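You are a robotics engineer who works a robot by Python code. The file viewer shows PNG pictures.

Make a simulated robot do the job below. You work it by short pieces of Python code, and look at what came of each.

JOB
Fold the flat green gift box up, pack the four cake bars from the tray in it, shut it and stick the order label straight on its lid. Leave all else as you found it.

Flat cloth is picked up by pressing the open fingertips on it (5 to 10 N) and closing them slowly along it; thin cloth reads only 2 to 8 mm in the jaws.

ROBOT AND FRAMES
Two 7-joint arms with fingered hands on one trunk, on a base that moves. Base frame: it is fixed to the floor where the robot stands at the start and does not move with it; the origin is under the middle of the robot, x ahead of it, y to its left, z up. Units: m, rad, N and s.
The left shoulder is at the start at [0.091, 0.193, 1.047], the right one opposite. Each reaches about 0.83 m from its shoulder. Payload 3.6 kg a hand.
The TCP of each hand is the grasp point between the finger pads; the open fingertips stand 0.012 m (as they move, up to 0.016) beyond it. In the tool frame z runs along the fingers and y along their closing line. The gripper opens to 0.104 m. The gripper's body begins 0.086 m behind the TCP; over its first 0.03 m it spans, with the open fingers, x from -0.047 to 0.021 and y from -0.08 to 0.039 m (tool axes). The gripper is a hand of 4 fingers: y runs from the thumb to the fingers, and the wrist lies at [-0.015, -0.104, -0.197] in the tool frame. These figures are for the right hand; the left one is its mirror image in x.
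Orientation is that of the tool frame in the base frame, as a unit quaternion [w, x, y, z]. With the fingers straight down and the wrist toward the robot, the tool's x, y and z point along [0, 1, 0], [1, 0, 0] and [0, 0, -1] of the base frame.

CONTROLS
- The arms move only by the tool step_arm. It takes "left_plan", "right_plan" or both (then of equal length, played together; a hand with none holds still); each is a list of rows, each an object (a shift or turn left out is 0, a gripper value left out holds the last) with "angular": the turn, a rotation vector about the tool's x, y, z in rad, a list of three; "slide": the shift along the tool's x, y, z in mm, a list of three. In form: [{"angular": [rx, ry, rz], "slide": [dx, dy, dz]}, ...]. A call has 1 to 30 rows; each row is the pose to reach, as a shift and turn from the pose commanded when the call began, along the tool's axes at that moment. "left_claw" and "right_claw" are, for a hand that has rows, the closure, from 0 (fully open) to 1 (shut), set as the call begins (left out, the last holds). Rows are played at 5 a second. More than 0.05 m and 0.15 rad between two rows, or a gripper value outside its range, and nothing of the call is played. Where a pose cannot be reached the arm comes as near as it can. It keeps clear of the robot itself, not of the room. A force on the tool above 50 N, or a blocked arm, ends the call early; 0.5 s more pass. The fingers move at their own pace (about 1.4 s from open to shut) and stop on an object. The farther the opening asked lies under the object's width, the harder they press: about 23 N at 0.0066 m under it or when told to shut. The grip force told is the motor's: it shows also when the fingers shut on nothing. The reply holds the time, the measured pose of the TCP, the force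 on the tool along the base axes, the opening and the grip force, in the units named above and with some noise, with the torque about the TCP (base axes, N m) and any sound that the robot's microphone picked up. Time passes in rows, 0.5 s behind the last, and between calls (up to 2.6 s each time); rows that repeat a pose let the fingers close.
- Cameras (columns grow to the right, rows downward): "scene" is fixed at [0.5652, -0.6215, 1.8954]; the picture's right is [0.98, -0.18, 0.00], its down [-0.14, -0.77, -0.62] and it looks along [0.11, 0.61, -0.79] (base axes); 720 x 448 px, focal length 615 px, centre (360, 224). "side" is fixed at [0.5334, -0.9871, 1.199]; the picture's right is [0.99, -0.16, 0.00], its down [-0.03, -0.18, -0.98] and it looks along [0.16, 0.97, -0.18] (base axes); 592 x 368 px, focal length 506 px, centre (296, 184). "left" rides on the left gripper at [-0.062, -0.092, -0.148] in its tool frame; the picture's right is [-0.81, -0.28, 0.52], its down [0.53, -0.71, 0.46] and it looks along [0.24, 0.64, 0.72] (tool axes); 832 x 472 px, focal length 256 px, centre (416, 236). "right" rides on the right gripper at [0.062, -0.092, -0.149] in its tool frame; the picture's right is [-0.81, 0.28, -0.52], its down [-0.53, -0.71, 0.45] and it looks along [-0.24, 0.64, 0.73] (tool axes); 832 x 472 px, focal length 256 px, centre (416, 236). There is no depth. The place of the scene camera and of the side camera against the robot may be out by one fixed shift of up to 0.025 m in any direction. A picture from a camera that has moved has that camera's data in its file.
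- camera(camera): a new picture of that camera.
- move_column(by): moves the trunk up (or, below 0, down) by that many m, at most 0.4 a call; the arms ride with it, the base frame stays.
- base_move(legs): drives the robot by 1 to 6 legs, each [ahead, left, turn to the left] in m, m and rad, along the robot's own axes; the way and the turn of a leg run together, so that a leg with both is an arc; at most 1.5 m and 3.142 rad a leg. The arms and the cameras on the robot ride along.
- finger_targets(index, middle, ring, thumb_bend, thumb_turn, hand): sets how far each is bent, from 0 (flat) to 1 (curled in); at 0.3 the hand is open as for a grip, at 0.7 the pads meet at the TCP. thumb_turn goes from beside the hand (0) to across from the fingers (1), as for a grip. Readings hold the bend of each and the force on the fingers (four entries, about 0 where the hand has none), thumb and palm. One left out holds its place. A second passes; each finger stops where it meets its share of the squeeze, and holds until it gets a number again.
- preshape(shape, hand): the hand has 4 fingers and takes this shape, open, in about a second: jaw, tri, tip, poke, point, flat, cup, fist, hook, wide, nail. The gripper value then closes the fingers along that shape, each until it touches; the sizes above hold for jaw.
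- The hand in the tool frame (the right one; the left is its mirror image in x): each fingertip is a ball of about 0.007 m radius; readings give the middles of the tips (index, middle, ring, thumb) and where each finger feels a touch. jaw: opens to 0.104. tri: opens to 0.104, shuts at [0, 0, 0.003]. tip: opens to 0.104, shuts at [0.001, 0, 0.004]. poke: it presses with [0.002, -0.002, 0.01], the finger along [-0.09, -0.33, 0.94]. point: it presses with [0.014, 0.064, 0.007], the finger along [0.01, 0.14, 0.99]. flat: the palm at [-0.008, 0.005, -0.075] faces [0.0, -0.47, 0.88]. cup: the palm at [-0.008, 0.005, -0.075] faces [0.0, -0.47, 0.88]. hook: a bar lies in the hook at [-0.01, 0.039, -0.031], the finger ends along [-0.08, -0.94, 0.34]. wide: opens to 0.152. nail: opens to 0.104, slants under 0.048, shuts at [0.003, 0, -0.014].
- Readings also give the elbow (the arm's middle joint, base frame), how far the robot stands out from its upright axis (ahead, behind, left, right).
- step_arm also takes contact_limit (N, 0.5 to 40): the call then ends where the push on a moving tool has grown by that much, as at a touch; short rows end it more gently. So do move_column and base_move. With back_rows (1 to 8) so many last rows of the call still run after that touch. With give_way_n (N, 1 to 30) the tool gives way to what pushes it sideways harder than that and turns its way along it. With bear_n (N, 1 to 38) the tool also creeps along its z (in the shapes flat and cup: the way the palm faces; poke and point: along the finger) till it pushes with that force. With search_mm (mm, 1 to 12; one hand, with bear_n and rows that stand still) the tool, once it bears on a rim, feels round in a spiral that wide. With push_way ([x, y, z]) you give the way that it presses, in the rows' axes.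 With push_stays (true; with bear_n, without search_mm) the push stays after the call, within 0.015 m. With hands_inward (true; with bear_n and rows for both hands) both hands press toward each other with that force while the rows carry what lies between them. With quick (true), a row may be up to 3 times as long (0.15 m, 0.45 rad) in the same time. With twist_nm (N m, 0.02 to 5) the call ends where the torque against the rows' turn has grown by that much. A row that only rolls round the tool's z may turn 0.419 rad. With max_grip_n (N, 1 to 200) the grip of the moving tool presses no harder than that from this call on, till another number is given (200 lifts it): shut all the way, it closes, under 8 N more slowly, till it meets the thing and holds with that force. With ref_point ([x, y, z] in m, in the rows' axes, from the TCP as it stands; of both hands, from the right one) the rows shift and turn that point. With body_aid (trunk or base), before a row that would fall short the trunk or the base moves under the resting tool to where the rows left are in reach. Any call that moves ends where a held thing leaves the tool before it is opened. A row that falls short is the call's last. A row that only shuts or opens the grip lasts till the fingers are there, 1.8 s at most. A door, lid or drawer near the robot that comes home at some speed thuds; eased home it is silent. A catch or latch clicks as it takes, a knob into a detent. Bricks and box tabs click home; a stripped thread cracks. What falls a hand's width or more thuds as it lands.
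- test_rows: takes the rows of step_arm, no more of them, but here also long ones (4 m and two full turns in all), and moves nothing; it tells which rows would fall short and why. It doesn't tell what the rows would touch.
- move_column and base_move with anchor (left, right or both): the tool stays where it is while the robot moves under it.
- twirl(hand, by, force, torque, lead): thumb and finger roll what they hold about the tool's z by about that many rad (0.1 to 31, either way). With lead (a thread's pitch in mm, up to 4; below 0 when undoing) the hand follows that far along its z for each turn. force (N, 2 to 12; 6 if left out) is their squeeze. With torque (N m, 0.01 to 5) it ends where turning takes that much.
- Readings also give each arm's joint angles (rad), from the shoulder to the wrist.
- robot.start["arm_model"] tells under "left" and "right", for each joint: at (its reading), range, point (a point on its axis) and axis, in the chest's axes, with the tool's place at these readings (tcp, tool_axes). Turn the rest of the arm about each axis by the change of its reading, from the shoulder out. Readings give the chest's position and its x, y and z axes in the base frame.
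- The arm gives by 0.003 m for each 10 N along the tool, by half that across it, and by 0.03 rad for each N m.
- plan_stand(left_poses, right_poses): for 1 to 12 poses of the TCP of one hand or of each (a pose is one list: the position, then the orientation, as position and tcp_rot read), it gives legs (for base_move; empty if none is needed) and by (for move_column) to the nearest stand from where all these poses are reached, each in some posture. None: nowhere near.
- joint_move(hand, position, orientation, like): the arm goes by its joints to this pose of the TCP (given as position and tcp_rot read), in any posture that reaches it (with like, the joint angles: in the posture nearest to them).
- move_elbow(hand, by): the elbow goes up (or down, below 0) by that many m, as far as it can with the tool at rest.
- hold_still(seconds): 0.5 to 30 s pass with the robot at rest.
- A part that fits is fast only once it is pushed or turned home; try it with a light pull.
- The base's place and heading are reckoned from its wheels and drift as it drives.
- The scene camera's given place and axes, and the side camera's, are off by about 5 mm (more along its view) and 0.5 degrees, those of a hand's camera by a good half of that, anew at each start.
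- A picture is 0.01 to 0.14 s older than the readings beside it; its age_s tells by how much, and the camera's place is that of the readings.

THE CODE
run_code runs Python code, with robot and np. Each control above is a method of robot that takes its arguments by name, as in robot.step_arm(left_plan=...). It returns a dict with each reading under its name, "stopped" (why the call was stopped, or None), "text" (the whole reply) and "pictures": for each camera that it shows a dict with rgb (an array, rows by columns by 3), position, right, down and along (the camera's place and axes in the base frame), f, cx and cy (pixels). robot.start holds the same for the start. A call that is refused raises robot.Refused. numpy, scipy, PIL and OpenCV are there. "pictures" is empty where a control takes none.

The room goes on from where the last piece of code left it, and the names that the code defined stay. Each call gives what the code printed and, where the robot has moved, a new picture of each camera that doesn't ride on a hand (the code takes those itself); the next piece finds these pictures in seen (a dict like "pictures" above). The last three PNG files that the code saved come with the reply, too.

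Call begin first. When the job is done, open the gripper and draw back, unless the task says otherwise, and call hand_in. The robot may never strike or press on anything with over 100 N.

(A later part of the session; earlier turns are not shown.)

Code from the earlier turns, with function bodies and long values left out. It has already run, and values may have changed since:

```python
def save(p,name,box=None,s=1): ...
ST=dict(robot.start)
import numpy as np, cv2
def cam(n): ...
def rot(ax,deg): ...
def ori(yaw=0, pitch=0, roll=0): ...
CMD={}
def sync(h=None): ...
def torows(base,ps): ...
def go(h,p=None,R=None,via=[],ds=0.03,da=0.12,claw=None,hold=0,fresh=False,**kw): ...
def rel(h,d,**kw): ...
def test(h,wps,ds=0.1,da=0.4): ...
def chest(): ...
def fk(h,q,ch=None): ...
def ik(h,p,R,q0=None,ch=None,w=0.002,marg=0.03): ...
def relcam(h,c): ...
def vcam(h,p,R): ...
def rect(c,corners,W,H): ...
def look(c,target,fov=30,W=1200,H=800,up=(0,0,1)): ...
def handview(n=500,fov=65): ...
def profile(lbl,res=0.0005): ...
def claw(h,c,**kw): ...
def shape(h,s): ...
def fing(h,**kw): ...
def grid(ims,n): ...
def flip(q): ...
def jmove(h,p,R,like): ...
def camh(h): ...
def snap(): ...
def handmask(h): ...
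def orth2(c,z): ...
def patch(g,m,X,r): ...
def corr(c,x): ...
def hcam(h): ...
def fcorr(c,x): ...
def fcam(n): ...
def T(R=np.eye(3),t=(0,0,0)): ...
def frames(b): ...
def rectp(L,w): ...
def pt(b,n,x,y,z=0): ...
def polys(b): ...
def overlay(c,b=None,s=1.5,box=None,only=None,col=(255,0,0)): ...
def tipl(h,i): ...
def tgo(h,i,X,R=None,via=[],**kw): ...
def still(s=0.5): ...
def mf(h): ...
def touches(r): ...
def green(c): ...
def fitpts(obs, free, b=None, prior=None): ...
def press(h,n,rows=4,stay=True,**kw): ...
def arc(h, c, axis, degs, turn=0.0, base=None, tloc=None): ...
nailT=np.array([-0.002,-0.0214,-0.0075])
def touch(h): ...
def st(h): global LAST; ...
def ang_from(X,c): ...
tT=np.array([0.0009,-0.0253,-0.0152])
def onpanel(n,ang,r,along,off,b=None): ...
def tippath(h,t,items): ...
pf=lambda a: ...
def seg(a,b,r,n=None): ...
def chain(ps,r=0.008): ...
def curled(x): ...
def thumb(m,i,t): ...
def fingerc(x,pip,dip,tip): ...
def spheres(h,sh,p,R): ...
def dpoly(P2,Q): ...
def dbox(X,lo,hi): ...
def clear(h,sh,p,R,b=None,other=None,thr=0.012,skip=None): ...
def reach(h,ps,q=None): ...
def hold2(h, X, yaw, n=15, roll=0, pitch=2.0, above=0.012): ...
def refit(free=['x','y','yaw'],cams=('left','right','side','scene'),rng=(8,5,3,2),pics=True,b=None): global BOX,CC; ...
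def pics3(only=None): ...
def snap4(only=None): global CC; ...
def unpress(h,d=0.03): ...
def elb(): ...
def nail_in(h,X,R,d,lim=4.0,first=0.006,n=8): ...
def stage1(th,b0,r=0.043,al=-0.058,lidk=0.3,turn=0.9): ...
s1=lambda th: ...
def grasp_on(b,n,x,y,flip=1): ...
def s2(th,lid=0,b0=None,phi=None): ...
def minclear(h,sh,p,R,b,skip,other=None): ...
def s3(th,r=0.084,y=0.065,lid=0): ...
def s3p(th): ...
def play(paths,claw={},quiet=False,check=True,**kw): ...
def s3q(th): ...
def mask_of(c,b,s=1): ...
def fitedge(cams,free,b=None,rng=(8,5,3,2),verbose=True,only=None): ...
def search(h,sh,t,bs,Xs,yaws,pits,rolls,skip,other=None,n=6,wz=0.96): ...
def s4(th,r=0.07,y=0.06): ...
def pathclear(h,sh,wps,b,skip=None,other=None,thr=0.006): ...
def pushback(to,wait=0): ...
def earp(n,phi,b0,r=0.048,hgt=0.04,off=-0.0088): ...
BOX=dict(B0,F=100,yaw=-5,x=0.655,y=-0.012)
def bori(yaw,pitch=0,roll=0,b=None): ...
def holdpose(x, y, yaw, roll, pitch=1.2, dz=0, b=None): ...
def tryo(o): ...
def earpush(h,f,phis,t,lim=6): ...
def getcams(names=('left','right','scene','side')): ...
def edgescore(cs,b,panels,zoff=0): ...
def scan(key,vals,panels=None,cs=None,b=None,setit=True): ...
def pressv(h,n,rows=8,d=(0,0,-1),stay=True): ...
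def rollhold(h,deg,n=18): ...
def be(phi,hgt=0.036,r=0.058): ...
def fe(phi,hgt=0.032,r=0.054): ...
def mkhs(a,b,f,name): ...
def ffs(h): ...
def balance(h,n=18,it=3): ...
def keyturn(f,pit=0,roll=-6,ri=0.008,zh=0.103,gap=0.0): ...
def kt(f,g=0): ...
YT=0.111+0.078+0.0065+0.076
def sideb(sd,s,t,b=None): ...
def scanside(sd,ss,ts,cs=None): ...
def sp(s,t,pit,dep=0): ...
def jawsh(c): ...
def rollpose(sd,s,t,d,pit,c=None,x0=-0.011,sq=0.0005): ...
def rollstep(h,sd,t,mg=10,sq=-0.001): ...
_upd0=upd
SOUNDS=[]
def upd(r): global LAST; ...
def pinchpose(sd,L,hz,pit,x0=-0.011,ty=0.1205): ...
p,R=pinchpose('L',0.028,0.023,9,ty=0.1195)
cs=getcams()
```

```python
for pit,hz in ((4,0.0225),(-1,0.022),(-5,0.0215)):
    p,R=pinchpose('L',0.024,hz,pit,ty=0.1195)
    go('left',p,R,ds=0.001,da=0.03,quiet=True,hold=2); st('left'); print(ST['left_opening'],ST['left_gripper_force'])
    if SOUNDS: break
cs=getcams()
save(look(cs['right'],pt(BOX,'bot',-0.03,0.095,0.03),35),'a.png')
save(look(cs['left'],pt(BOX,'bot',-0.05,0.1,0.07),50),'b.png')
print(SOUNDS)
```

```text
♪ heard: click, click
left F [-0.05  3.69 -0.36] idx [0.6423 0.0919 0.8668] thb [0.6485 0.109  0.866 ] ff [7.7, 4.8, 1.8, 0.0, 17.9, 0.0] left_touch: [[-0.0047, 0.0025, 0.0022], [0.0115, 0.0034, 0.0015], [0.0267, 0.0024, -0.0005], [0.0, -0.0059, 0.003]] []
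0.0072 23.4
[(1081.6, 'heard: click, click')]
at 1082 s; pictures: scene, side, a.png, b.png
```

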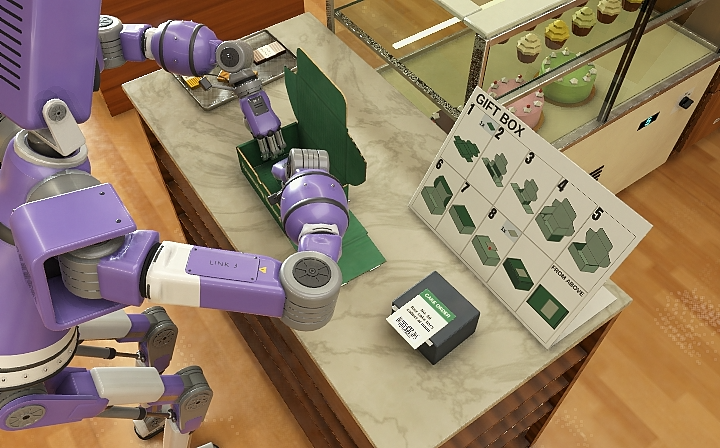

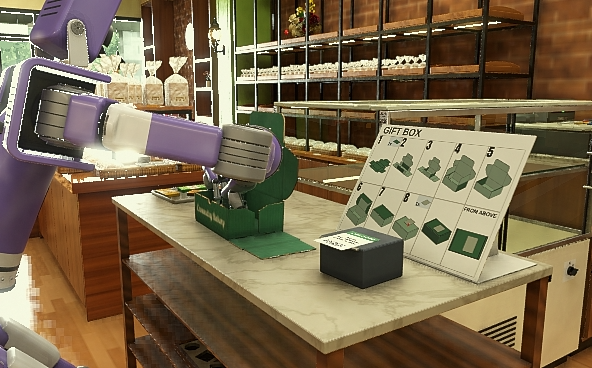

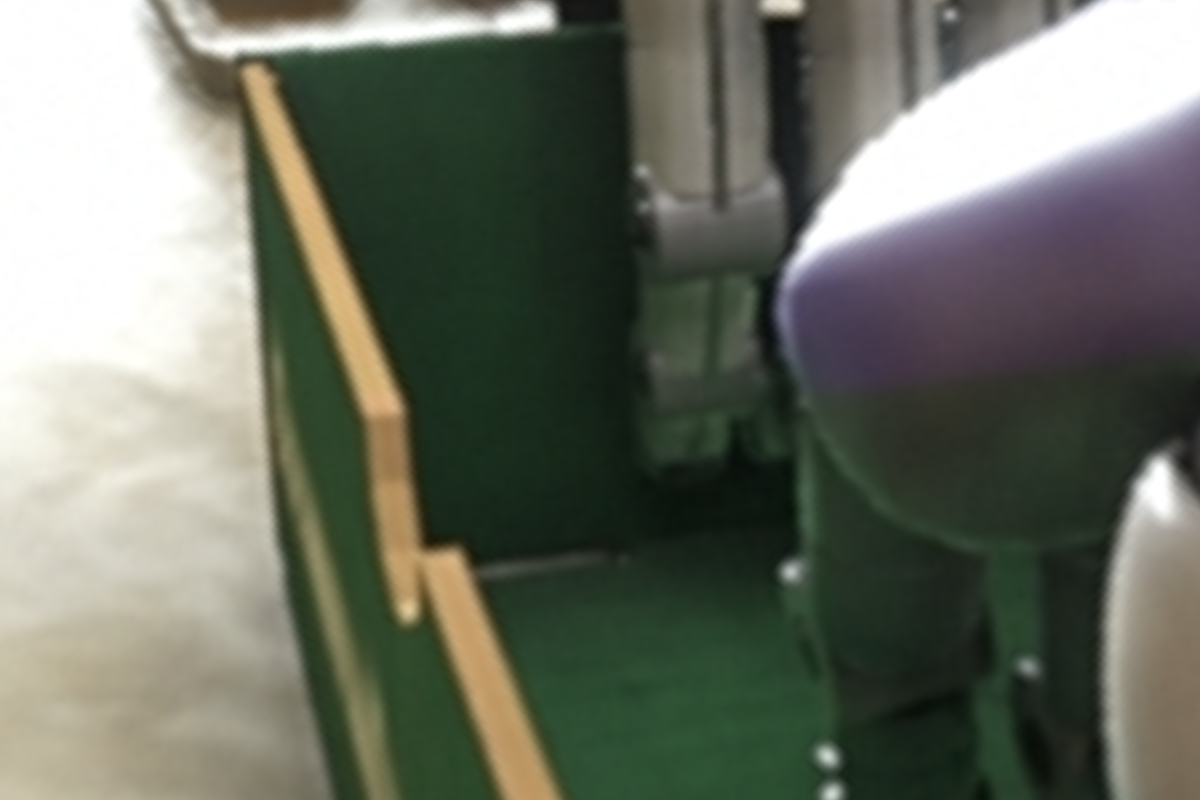

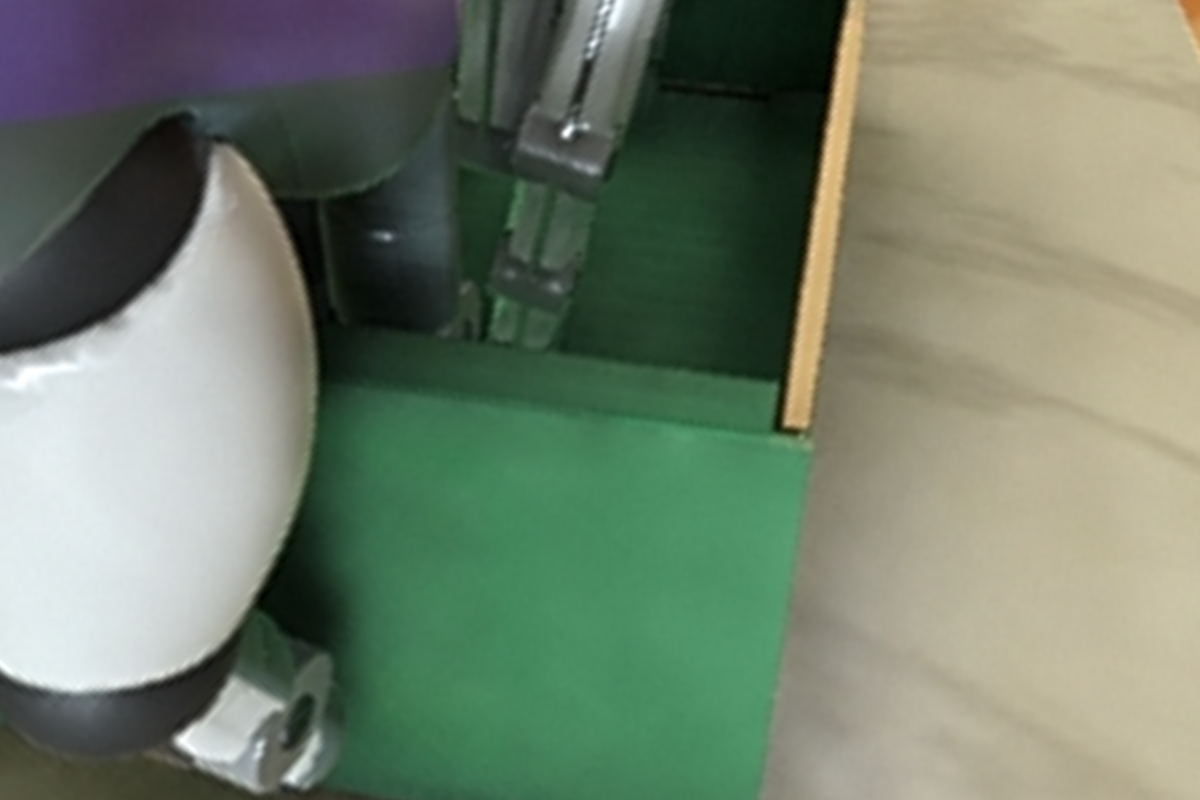

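```python
p,R=pinchpose('L',0.022,0.022,0,ty=0.1195)
go('left',p,R,ds=0.001,da=0.03,quiet=True,hold=2); st('left')
claw('left',0.75); still(2); st('left')
BOX.update(sideb('L',90,180))
cs=getcams()
save(look(cs['right'],pt(BOX,'bot',-0.03,0.095,0.03),35),'a.png')
save(look(cs['left'],pt(BOX,'bot',-0.05,0.1,0.07),50),'b.png')
save(look(cs['scene'],pt(BOX,'bot',-0.0,0.09,0.04),10),'c.png')
```

```text
♪ heard: click, click
left F [0.71 1.98 0.33] idx [0.6397 0.0929 0.8642] thb [0.6477 0.1099 0.8645] ff [8.1, 5.4, 2.8, 0.1, 17.9, 0.0] left_touch: [[-0.006, 0.003, 0.003], [0.0118, 0.0027, 0.0023], [0.0272, 0.0024, -0.0014], [0.0007, -0.0058, 0.0022]] []
left F [ 0.18  0.14 -0.06] idx [0.6406 0.078  0.8638] thb [0.6491 0.1202 0.8652] ff [0.0, 0.0, 0.0, 0.0, 0.1, 0.0] None []
at 1089 s; pictures: scene, side, a.png, b.png, c.png
```

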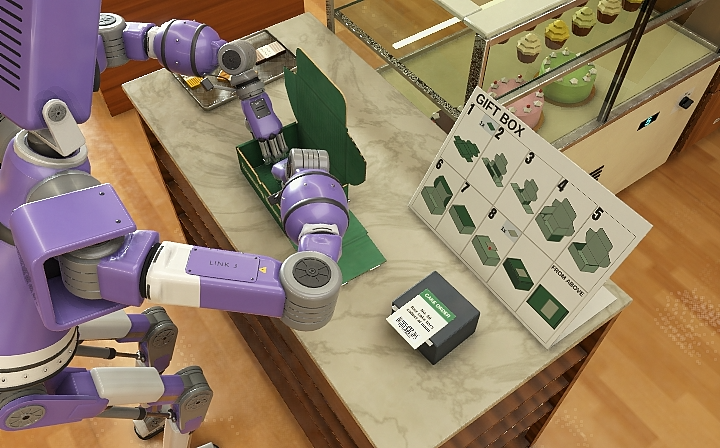

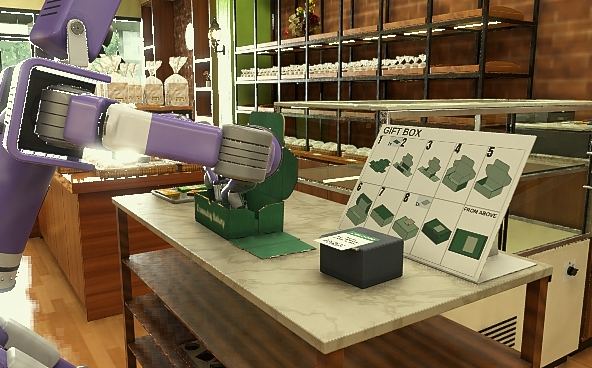

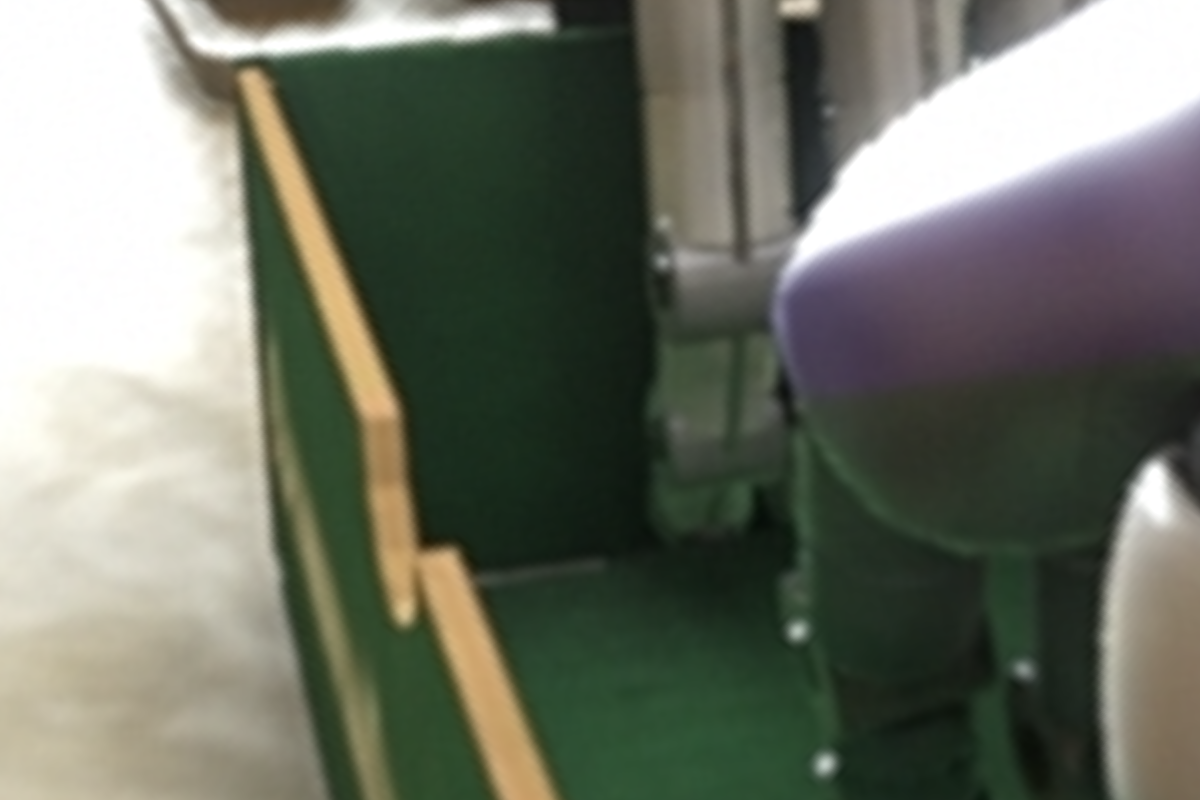

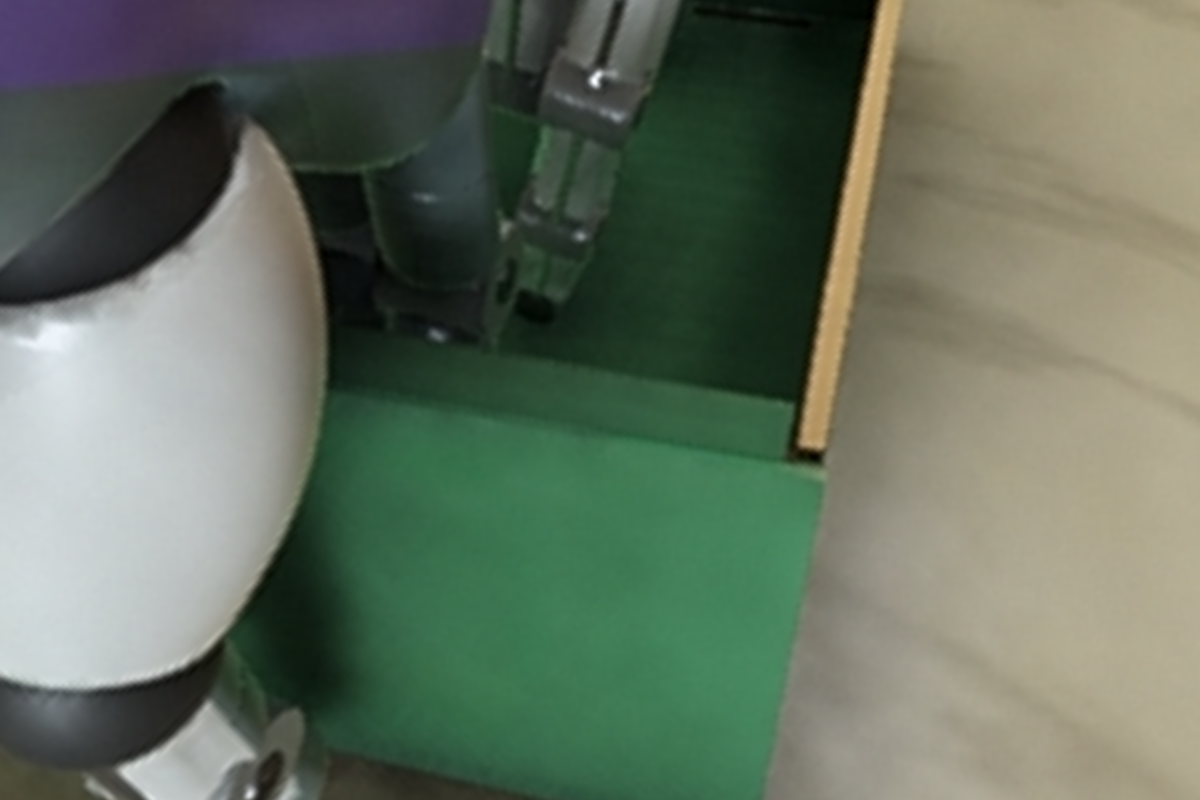

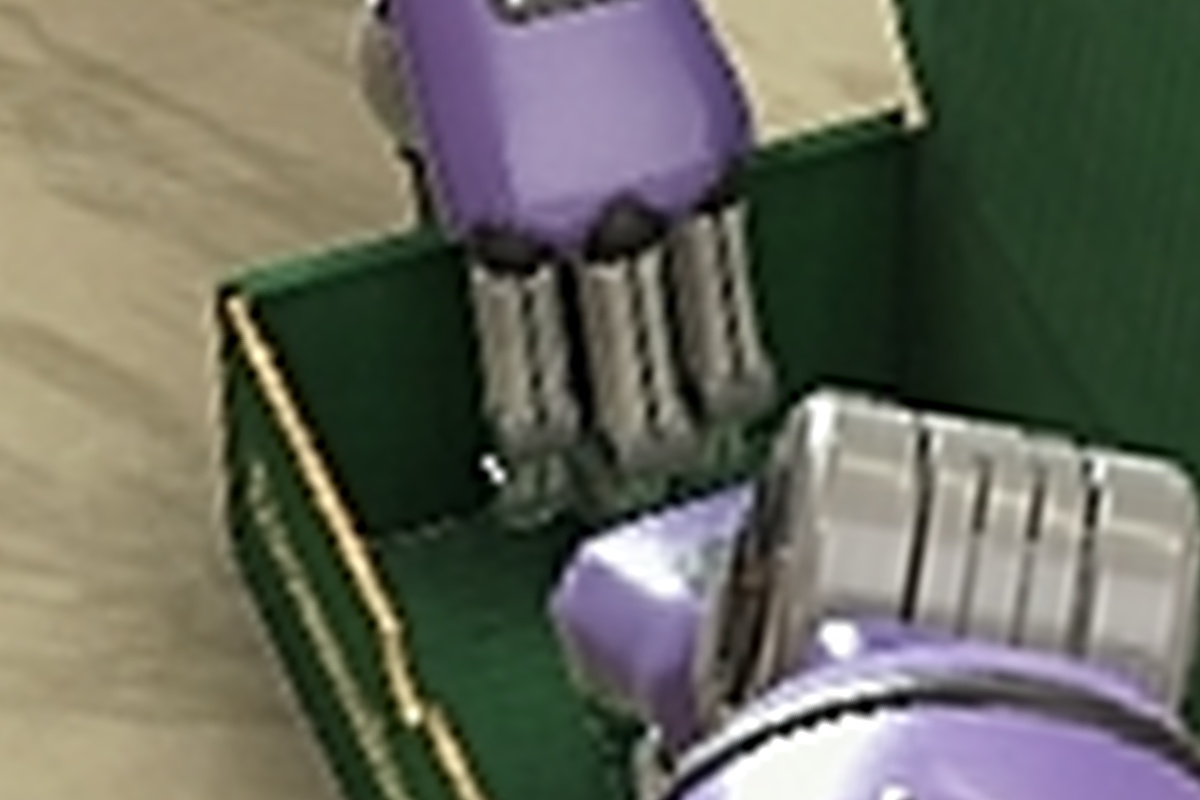

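```python
unpress('right',0.012); sync()
p0,R0=CMD['right']
wps=[(p0+[0,0.005,0.10],R0),(np.array([0.62,-0.22,1.0]),ori(80,0))]
print(pathclear('right','tip25',wps,BOX))
go('right',wps[-1][0],wps[-1][1],via=wps[:-1],quiet=True)
refit(['x','y','yaw','B','lid'],pics=False)
p,R=pinchpose('L',0.024,0.04,0,ty=0.1195)
go('left',p,R,ds=0.01,quiet=True)
claw('left',1.0,max_grip_n=8); st('left'); sync()
p0,R0=CMD['left']
c=np.array([BOX['x'],BOX['y'],p0[2]]); dy=-BOX['yaw']
Rz=rot('z',dy); d=np.array([0,0.082,0])
go('left',c+d+Rz@(p0-c),Rz@R0,ds=0.008,quiet=True,hold=1); st('left')
claw('left',0.7)
BOX['y']+=0.082; BOX['yaw']+=dy
rel('left',[0,0,0.09],quiet=True)
refit(['x','y','yaw','B','lid'],rng=(12,8,5,3,2))
```

```text
{}
{'x': 0.6557, 'y': -0.0084, 'yaw': -3.7, 'B': 89.5, 'lid': -2.6} n [213, 219, 290, 211] med 0.63
left F [-0.23 -0.05 -0.12] idx [0.6442 0.0913 0.8798] thb [0.6513 0.1115 0.8817] ff [3.3, 1.6, 1.7, 0.0, 6.6, 0.0] left_touch: [[-0.0059, 0.004, 0.0035], [0.0107, 0.0027, 0.004], [0.0269, 0.0021, 0.0008], [-0.0004, -0.0064, 0.0013]] []
left F [-0.03 -0.16 -0.19] idx [0.6372 0.1731 0.8788] thb [0.643  0.1937 0.8809] ff [3.5, 1.5, 1.2, 0.0, 6.4, 0.0] left_touch: [[-0.0055, 0.0035, 0.003], [0.0108, 0.0032, 0.0041], [0.0274, 0.0005, 0.0001], [0.0001, -0.0063, 0.0021]] []
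{'x': 0.6595, 'y': 0.0766, 'yaw': 4.1, 'B': 86.7, 'lid': 0.7} n [193, 193, 316, 285] med 0.46
at 1102 s; pictures: scene, side, a.png, b.png, c.png
```

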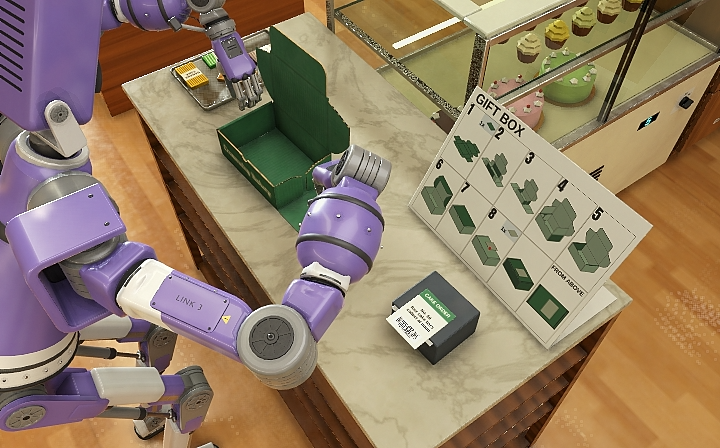

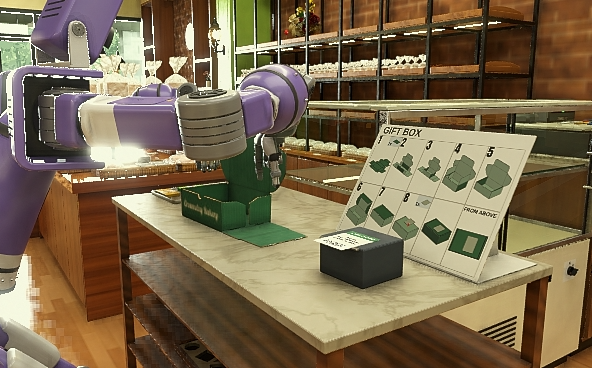

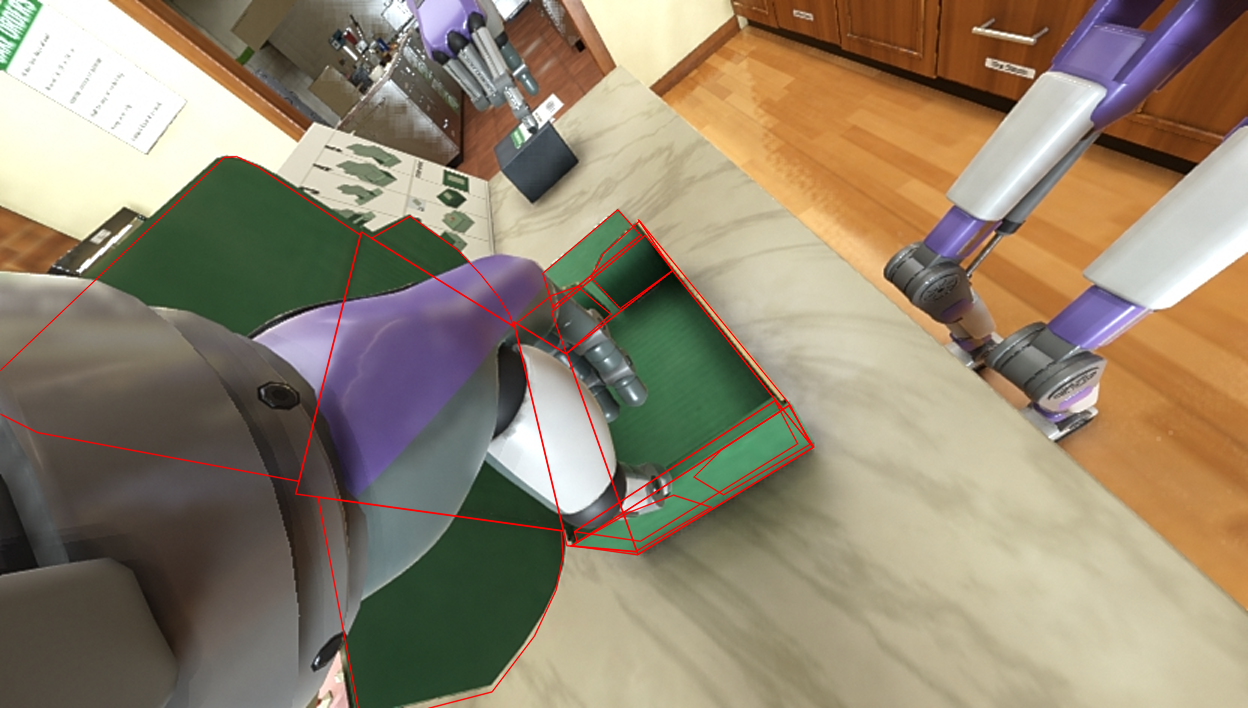

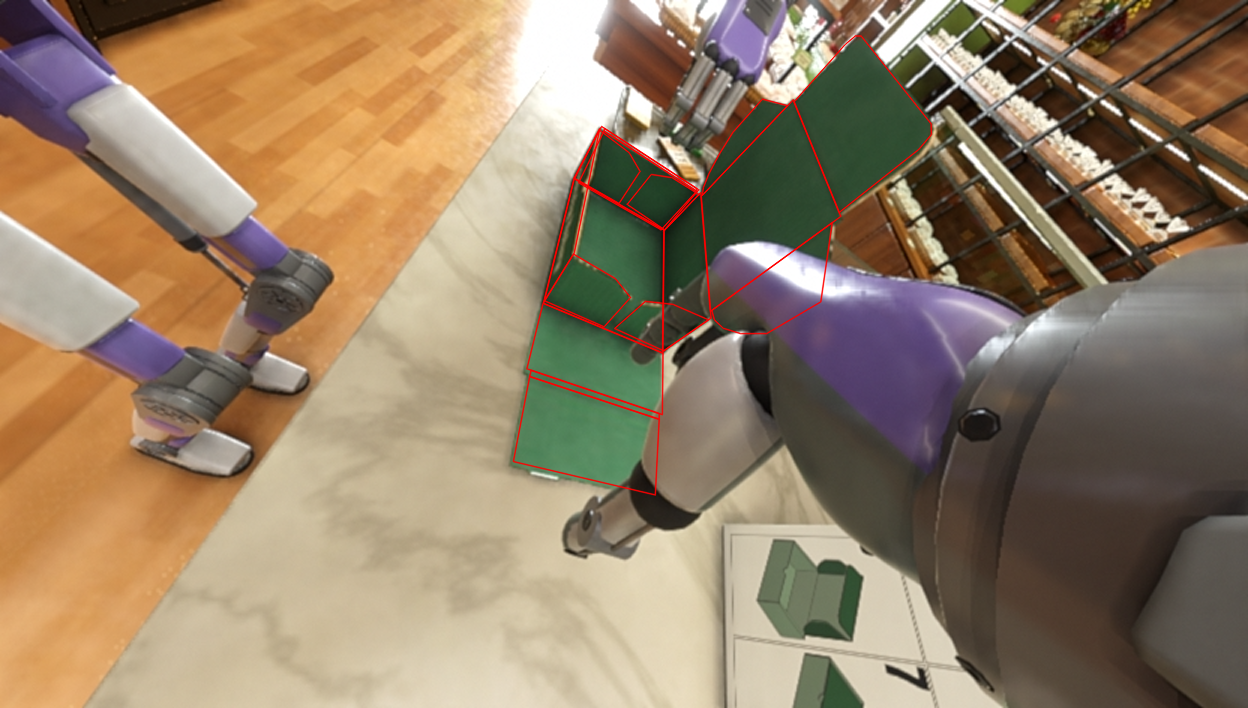

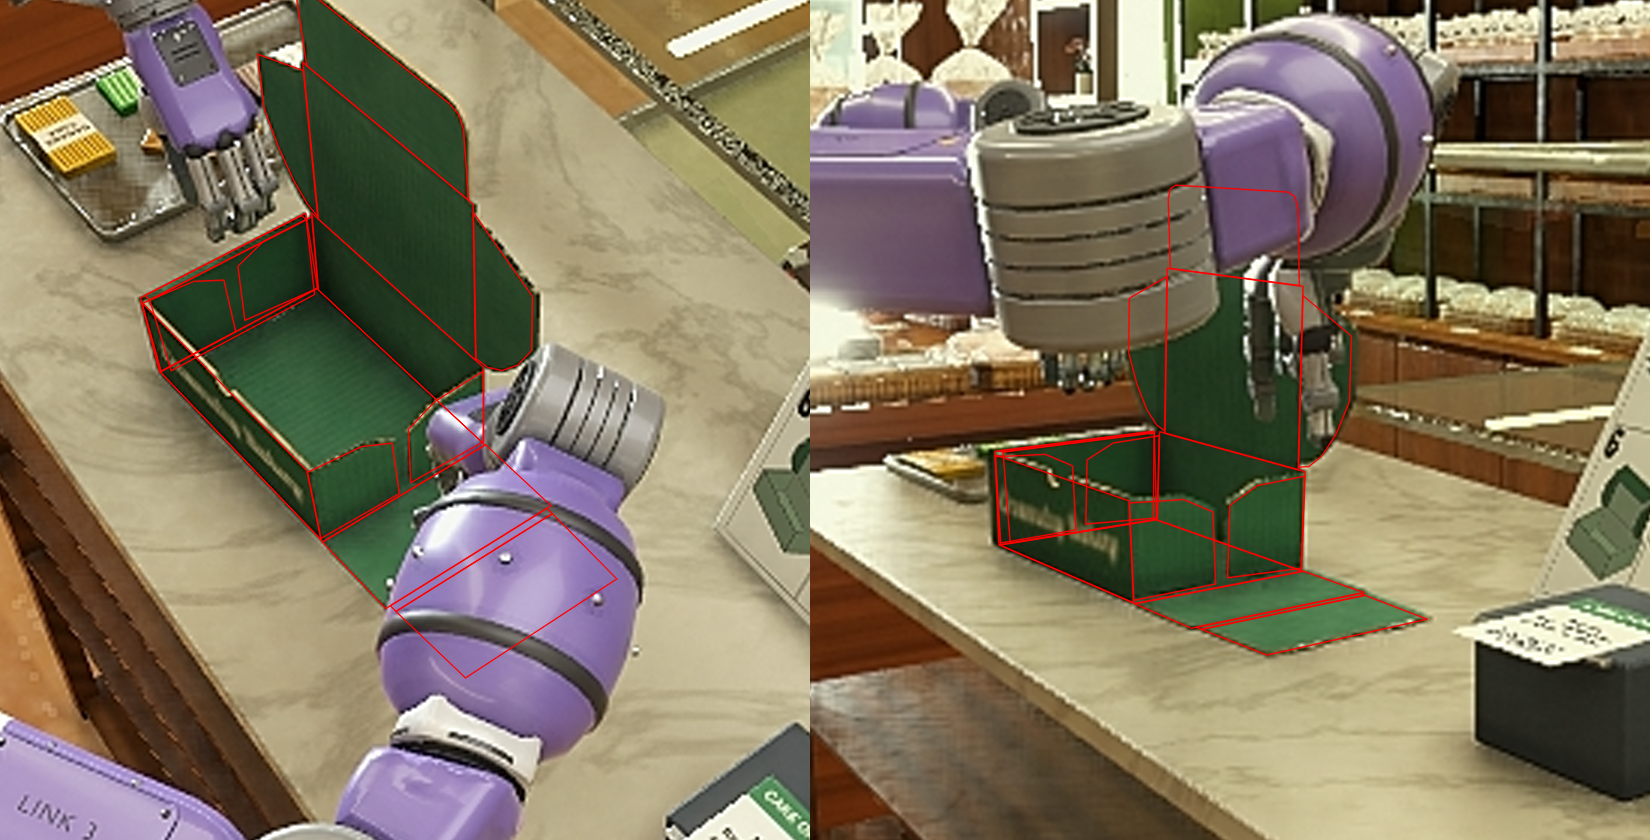

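```python
rel('left',[0,0,0.02],quiet=True)
shape('left','tip'); claw('left',0.2,max_grip_n=200)
p,R=holdpose(-0.015,0.033,-90,6,pitch=0.2)
wps=[(p+[0,0.0,0.12],R),(p+[0,0,0.005],R)]
print(pathclear('left','tip25',wps,BOX))
go('left',wps[-1][0],R,via=wps[:-1],quiet=True); st('left')
pressv('left',18); balance('left')
refit(['x','y','yaw','B','lid'],pics=False)
cs=getcams(); scan('fR',np.arange(-20,20,1.),None,cs)
shape('right','nail'); claw('right',0.65); fing('right',index=0.93)
E=pt(BOX,'bot',-0.012,-YT); R=bori(90,-3)
d=R[:,1].copy(); d[2]=0; d/=np.linalg.norm(d)
X=E-0.018*d; X[2]=0.848
print(E,X,clear('right','nailT',X-R@tT,R,BOX,thr=0.03))
tgo('right',3,X+[0,0,0.05],R,quiet=True)
nail_in('right',X,R,d,lim=5)
st('left'); elb()
```

```text
{'bot': (4, [-2, 42, 4])}
left F [0.19 0.33 0.33] idx [0.6449 0.0597 0.855 ] thb [0.6384 0.1576 0.8573] ff [0.1, 0.0, 0.0, 0.0, 0.0, 0.0] None []
left F [-2.46  3.22 17.64] idx [0.6452 0.062  0.8493] thb [0.6383 0.16   0.85  ] ff [9.3, 0.0, 0.0, 0.0, 8.1, 0.0] left_touch: [[-0.0034, 0.0538, 0.0108], -, -, [-0.0041, -0.0563, 0.0102]] []
{'x': 0.6591, 'y': 0.0757, 'yaw': 4.1, 'B': 87.1, 'lid': 0.1} n [150, 137, 232, 261] med 0.33
fR peaks [(3.0, 51.6), (-2.0, 42.8), (13.0, 37.7)]
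[ 0.6666 -0.196   0.841 ] [ 0.6679 -0.2139  0.848 ] {'iR': (8, [6, 27, -29]), 'table': (1, [1, -25, -15])}
right F [0.11 0.55 0.8 ] idx [ 0.6638 -0.2021  0.877 ] thb [ 0.6684 -0.2144  0.8469] ff [0.0, 0.0, 0.1, 0.0, 0.7, 0.1] right_touch: [-, -, -, [-0.0004, -0.0238, -0.0073]] []
right F [ 0.33 -0.6   1.36] idx [ 0.6621 -0.1962  0.8762] thb [ 0.6666 -0.2085  0.8461] ff [0.0, 0.1, 0.1, 0.0, 1.6, 0.0] right_touch: [-, -, -, [0.0008, -0.0231, -0.0085]] []
right F [-0.15 -1.13  3.3 ] idx [ 0.6632 -0.1939  0.8764] thb [ 0.6678 -0.2062  0.8463] ff [0.0, 0.0, 0.0, 0.0, 3.3, 0.0] right_touch: [-, -, -, [-0.0005, -0.0232, -0.0087]] []
right F [ 0.31 -1.22  2.33] idx [ 0.6624 -0.1924  0.8773] thb [ 0.6667 -0.2059  0.8478] ff [0.1, 0.1, 0.0, 0.0, 2.4, 0.0] right_touch: [-, -, -, [0.0003, -0.0218, -0.0092]] []
right F [ 0.33 -4.17  3.9 ] idx [ 0.6625 -0.1904  0.8782] thb [ 0.6668 -0.2039  0.8487] ff [0.0, 0.0, 0.0, 0.0, 6.3, 0.0] right_touch: [-, -, -, [0.0002, -0.0217, -0.0089]] []
right F [ 0.33 -5.63  3.22] idx [ 0.6632 -0.1913  0.8773] thb [ 0.6672 -0.206   0.8476] ff [0.1, 0.1, 0.0, 0.0, 6.9, 0.0] right_touch: [-, -, -, [0.0004, -0.0215, -0.0073]] []
left F [-1.92  0.66 17.93] idx [0.6446 0.0604 0.8495] thb [0.64   0.1536 0.8504] ff [9.6, 0.0, 0.0, 0.0, 8.5, 0.0] left_touch: [[-0.0027, 0.0516, 0.0112], -, -, [-0.0027, -0.0528, 0.0113]] []
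elbows [0.435 0.423 1.078] [ 0.442 -0.416  1.079]
at 1126 s; pictures: scene, side
```

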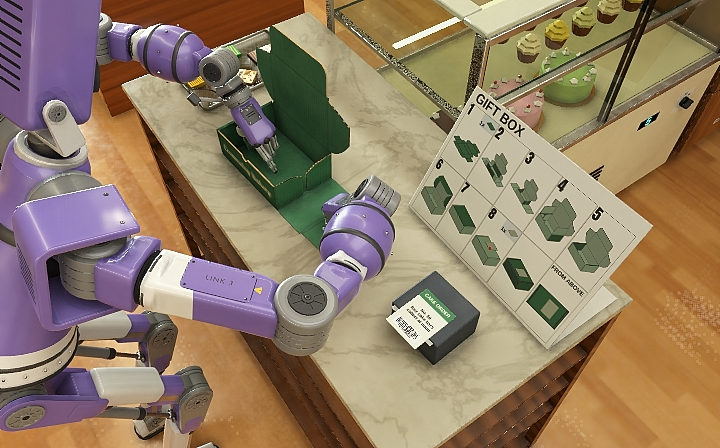

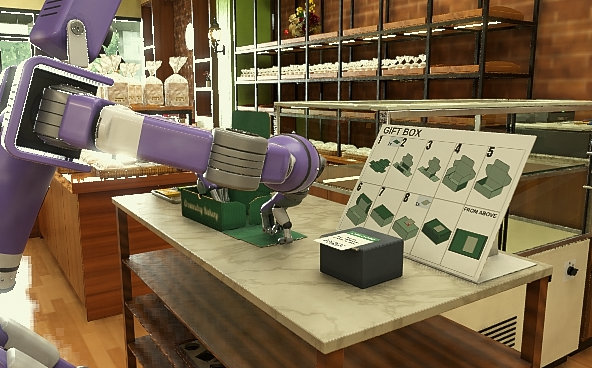

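```python
sync()
HN=pt(BOX,'bot',-0.012,-0.111); ey=rot('z',BOX['yaw'])@np.array([0,-1.,0]); ez=np.array([0,0,1.])
p0,R0=CMD['right']; N0=p0+R0@nailT; r0=(N0-HN)@ey; off=(N0-HN)-r0*ey; print(r0,off)
def sp(a,shr=None):
    shr=np.interp(a,(0,5,15,30,50,70,90),(0.0005,0.0018,0.003,0.005,0.0085,0.011,0.013)) if shr is None else shr
    t=np.radians(a)
    N=HN+off+(r0-shr)*(np.cos(t)*ey+np.sin(t)*ez)
    return N-R0@nailT,R0
for As in ((1.5,3,5),(8,11,15),(20,25,30),(35,40,45)):
    wps=[sp(a) for a in As]
    go('right',wps[-1][0],R0,via=wps[:-1],ds=0.008,quiet=True)
    print(As[-1],end=' '); st('right')
    if ffs('right')[4]<0.3 or ffs('right')[4]>16: break
cs=scanside('R',np.arange(0,45,3.),np.arange(0,60,4.)); cs=scanside('R',BOX['sR']+np.arange(-3,4,1.),2*BOX['iR']+np.arange(-4,5,2.),cs); snap4()
```

```text
0.16474940225950485 [ 0.0039  0.0003 -0.0009]
5 right F [ 1.09 -7.26  0.57] idx [ 0.6621 -0.187   0.8905] thb [ 0.666  -0.2029  0.8606] ff [0.0, 0.0, 0.0, 0.0, 7.4, 0.1] right_touch: [-, -, -, [-0.0008, -0.0238, -0.0065]] []
15 right F [ 0.28 -4.99  0.66] idx [ 0.6618 -0.1823  0.918 ] thb [ 0.6657 -0.1973  0.8878] ff [0.0, 0.1, 0.0, 0.0, 4.5, 0.0] right_touch: [-, -, -, [-0.0024, -0.0227, -0.0055]] []
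30 right F [ 0.09 -0.01  0.04] idx [ 0.6601 -0.1611  0.9569] thb [ 0.6639 -0.1755  0.9267] ff [0.0, 0.1, 0.1, 0.0, 0.0, 0.1] None []
[(np.float64(102.0), 0.0, 0.0), (np.float64(97.5), 0.0, 4.0), (np.float64(85.7), 3.0, 0.0), (np.float64(85.1), 0.0, 8.0)]
[(np.float64(102.3), -1.0, 4.0), (np.float64(102.0), 0.0, 0.0), (np.float64(101.9), -1.0, 2.0), (np.float64(100.8), 0.0, 2.0)]
at 1132 s; pictures: scene, side, a.png, b.png, c.png
```

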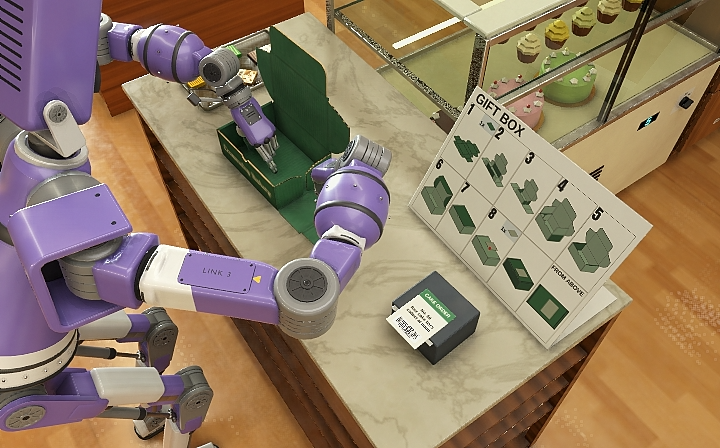

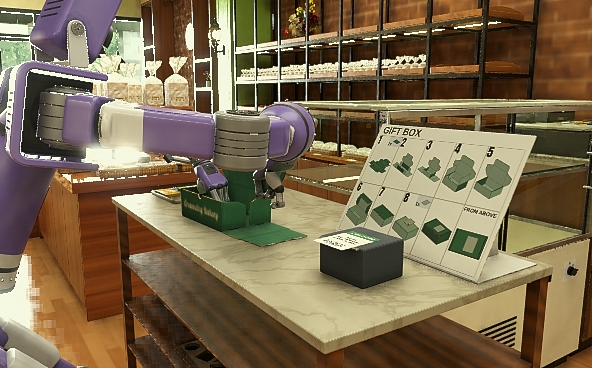

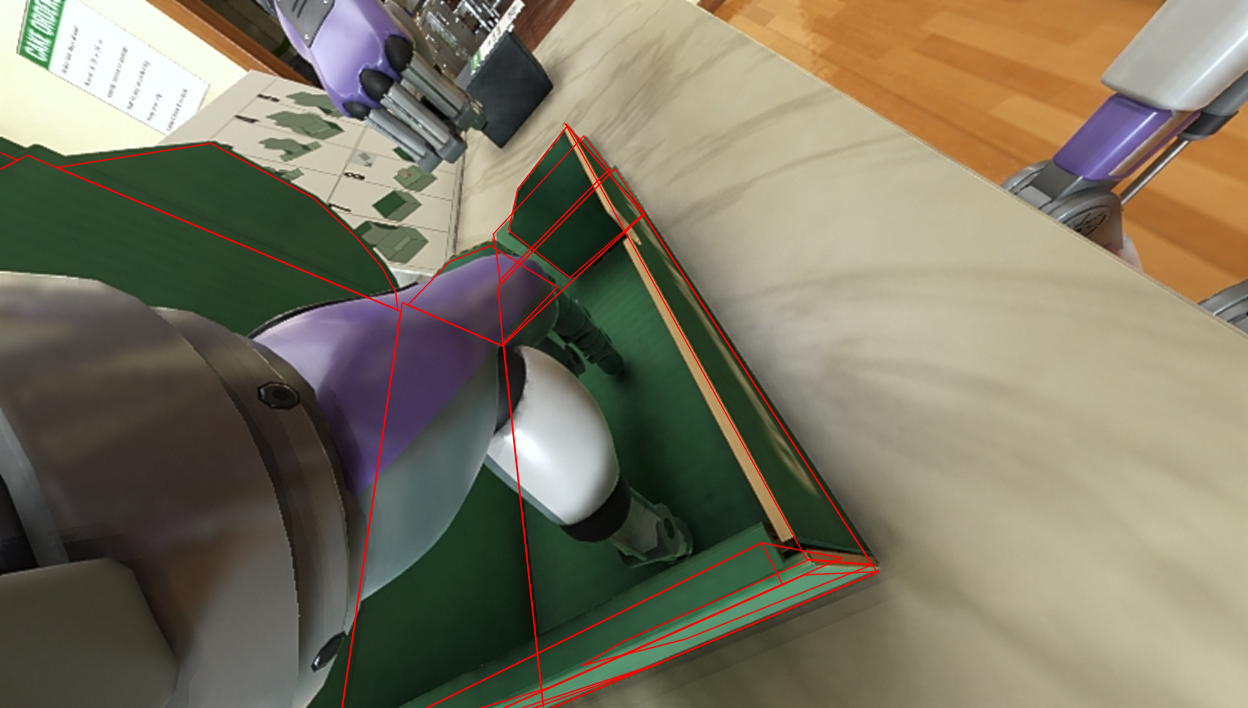

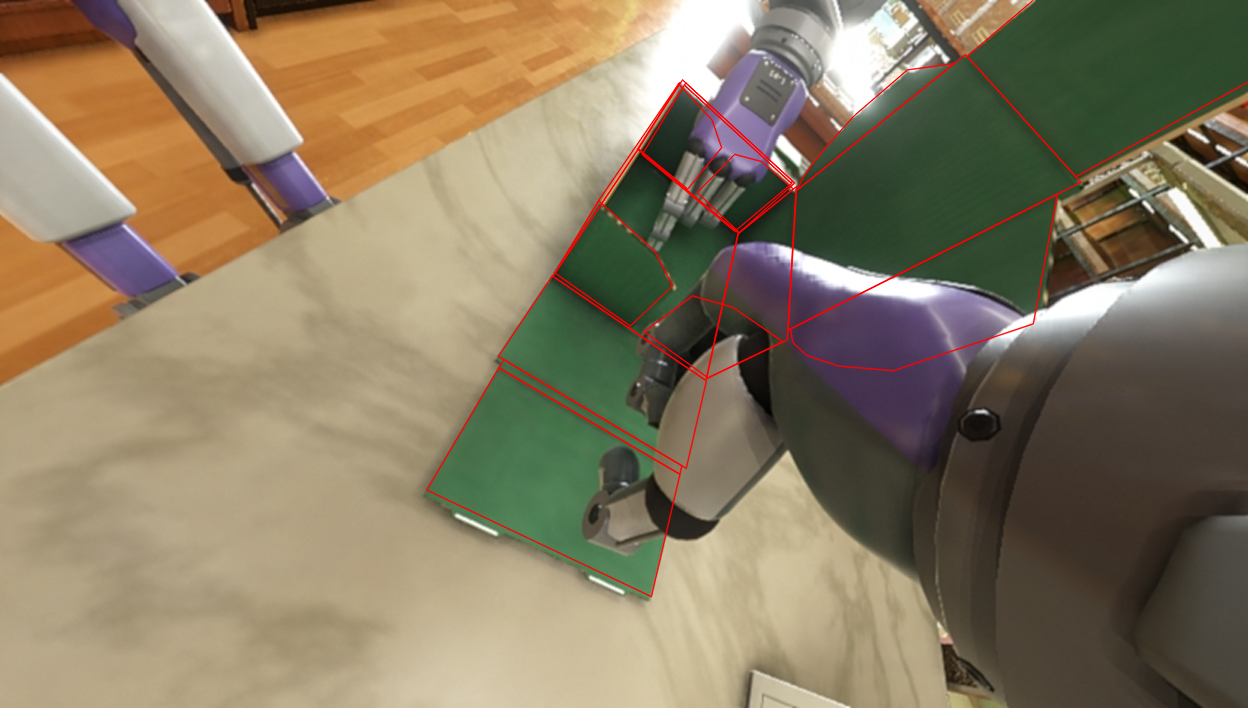

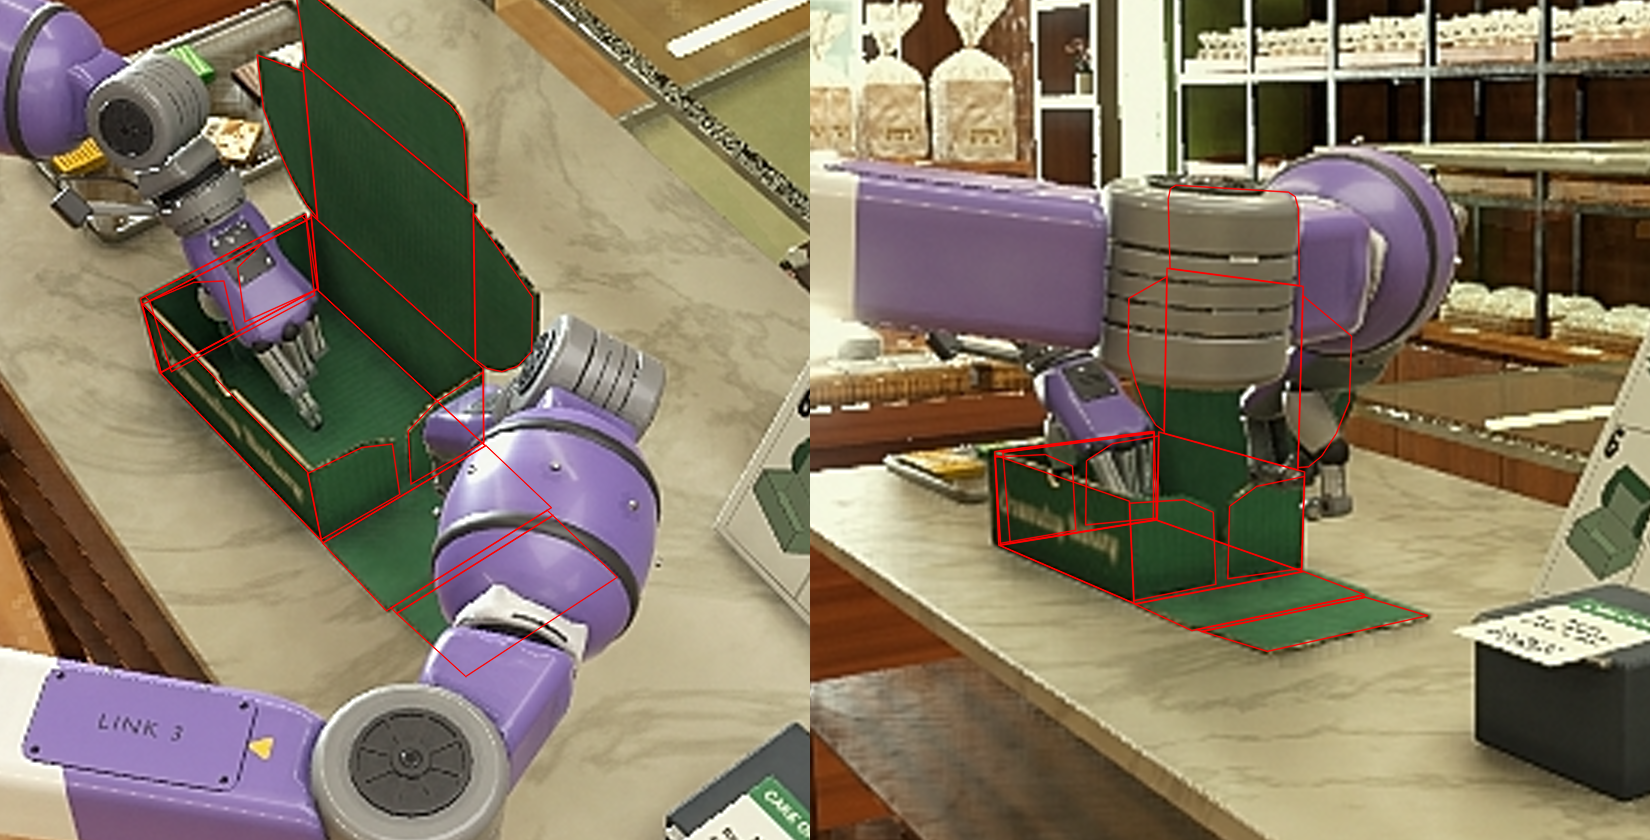

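```python
BOX.update(sideb('R',0,3))
E=pt(BOX,'bot',-0.012,-YT-0.002); R=bori(90,-3)
X=E-0.016*d; X[2]=0.848
nail_in('right',X,R,d,lim=5.5,n=10)
sync()
p0,R0=CMD['right']; N0=p0+R0@nailT; r0=(N0-HN)@ey; off=(N0-HN)-r0*ey; print(r0,off)
c=hcam('right'); save(look(c,N0,40),'a.png')
```

```text
right F [-0.14 -0.52  2.17] idx [ 0.6624 -0.2004  0.8776] thb [ 0.6657 -0.2135  0.8482] ff [0.0, 0.0, 0.1, 0.0, 1.6, 0.1] right_touch: [-, -, -, [-0.0002, -0.0226, -0.0076]] []
right F [-0.1  -1.03  1.72] idx [ 0.6613 -0.1942  0.8754] thb [ 0.6646 -0.2073  0.846 ] ff [0.1, 0.0, 0.0, 0.0, 1.8, 0.0] right_touch: [-, -, -, [0.0002, -0.0228, -0.0078]] []
right F [-0.12 -1.8   1.95] idx [ 0.6615 -0.1933  0.8773] thb [ 0.6655 -0.2063  0.8484] ff [0.0, 0.0, 0.0, 0.0, 3.1, 0.1] right_touch: [-, -, -, [0.0004, -0.0218, -0.0087]] []
right F [ 0.65 -4.13  2.51] idx [ 0.6619 -0.1914  0.8781] thb [ 0.6661 -0.2044  0.8491] ff [0.1, 0.1, 0.1, 0.0, 6.3, 0.0] right_touch: [-, -, -, [0.0005, -0.022, -0.0089]] []
right F [ 0.54 -5.42  2.63] idx [ 0.6604 -0.1903  0.8786] thb [ 0.6644 -0.205   0.8492] ff [0.0, 0.0, 0.1, 0.1, 8.5, 0.1] right_touch: [-, -, -, [0.0012, -0.0228, -0.0093]] []
right F [ 0.66 -7.37  3.65] idx [ 0.661  -0.1894  0.8778] thb [ 0.6652 -0.2039  0.8475] ff [0.0, 0.1, 0.0, 0.0, 12.6, 0.0] right_touch: [-, -, -, [0.0008, -0.0231, -0.0075]] []
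0.16255921195669348 [ 0.0017  0.0001 -0.0004]
at 1142 s; pictures: scene, side, a.png
```

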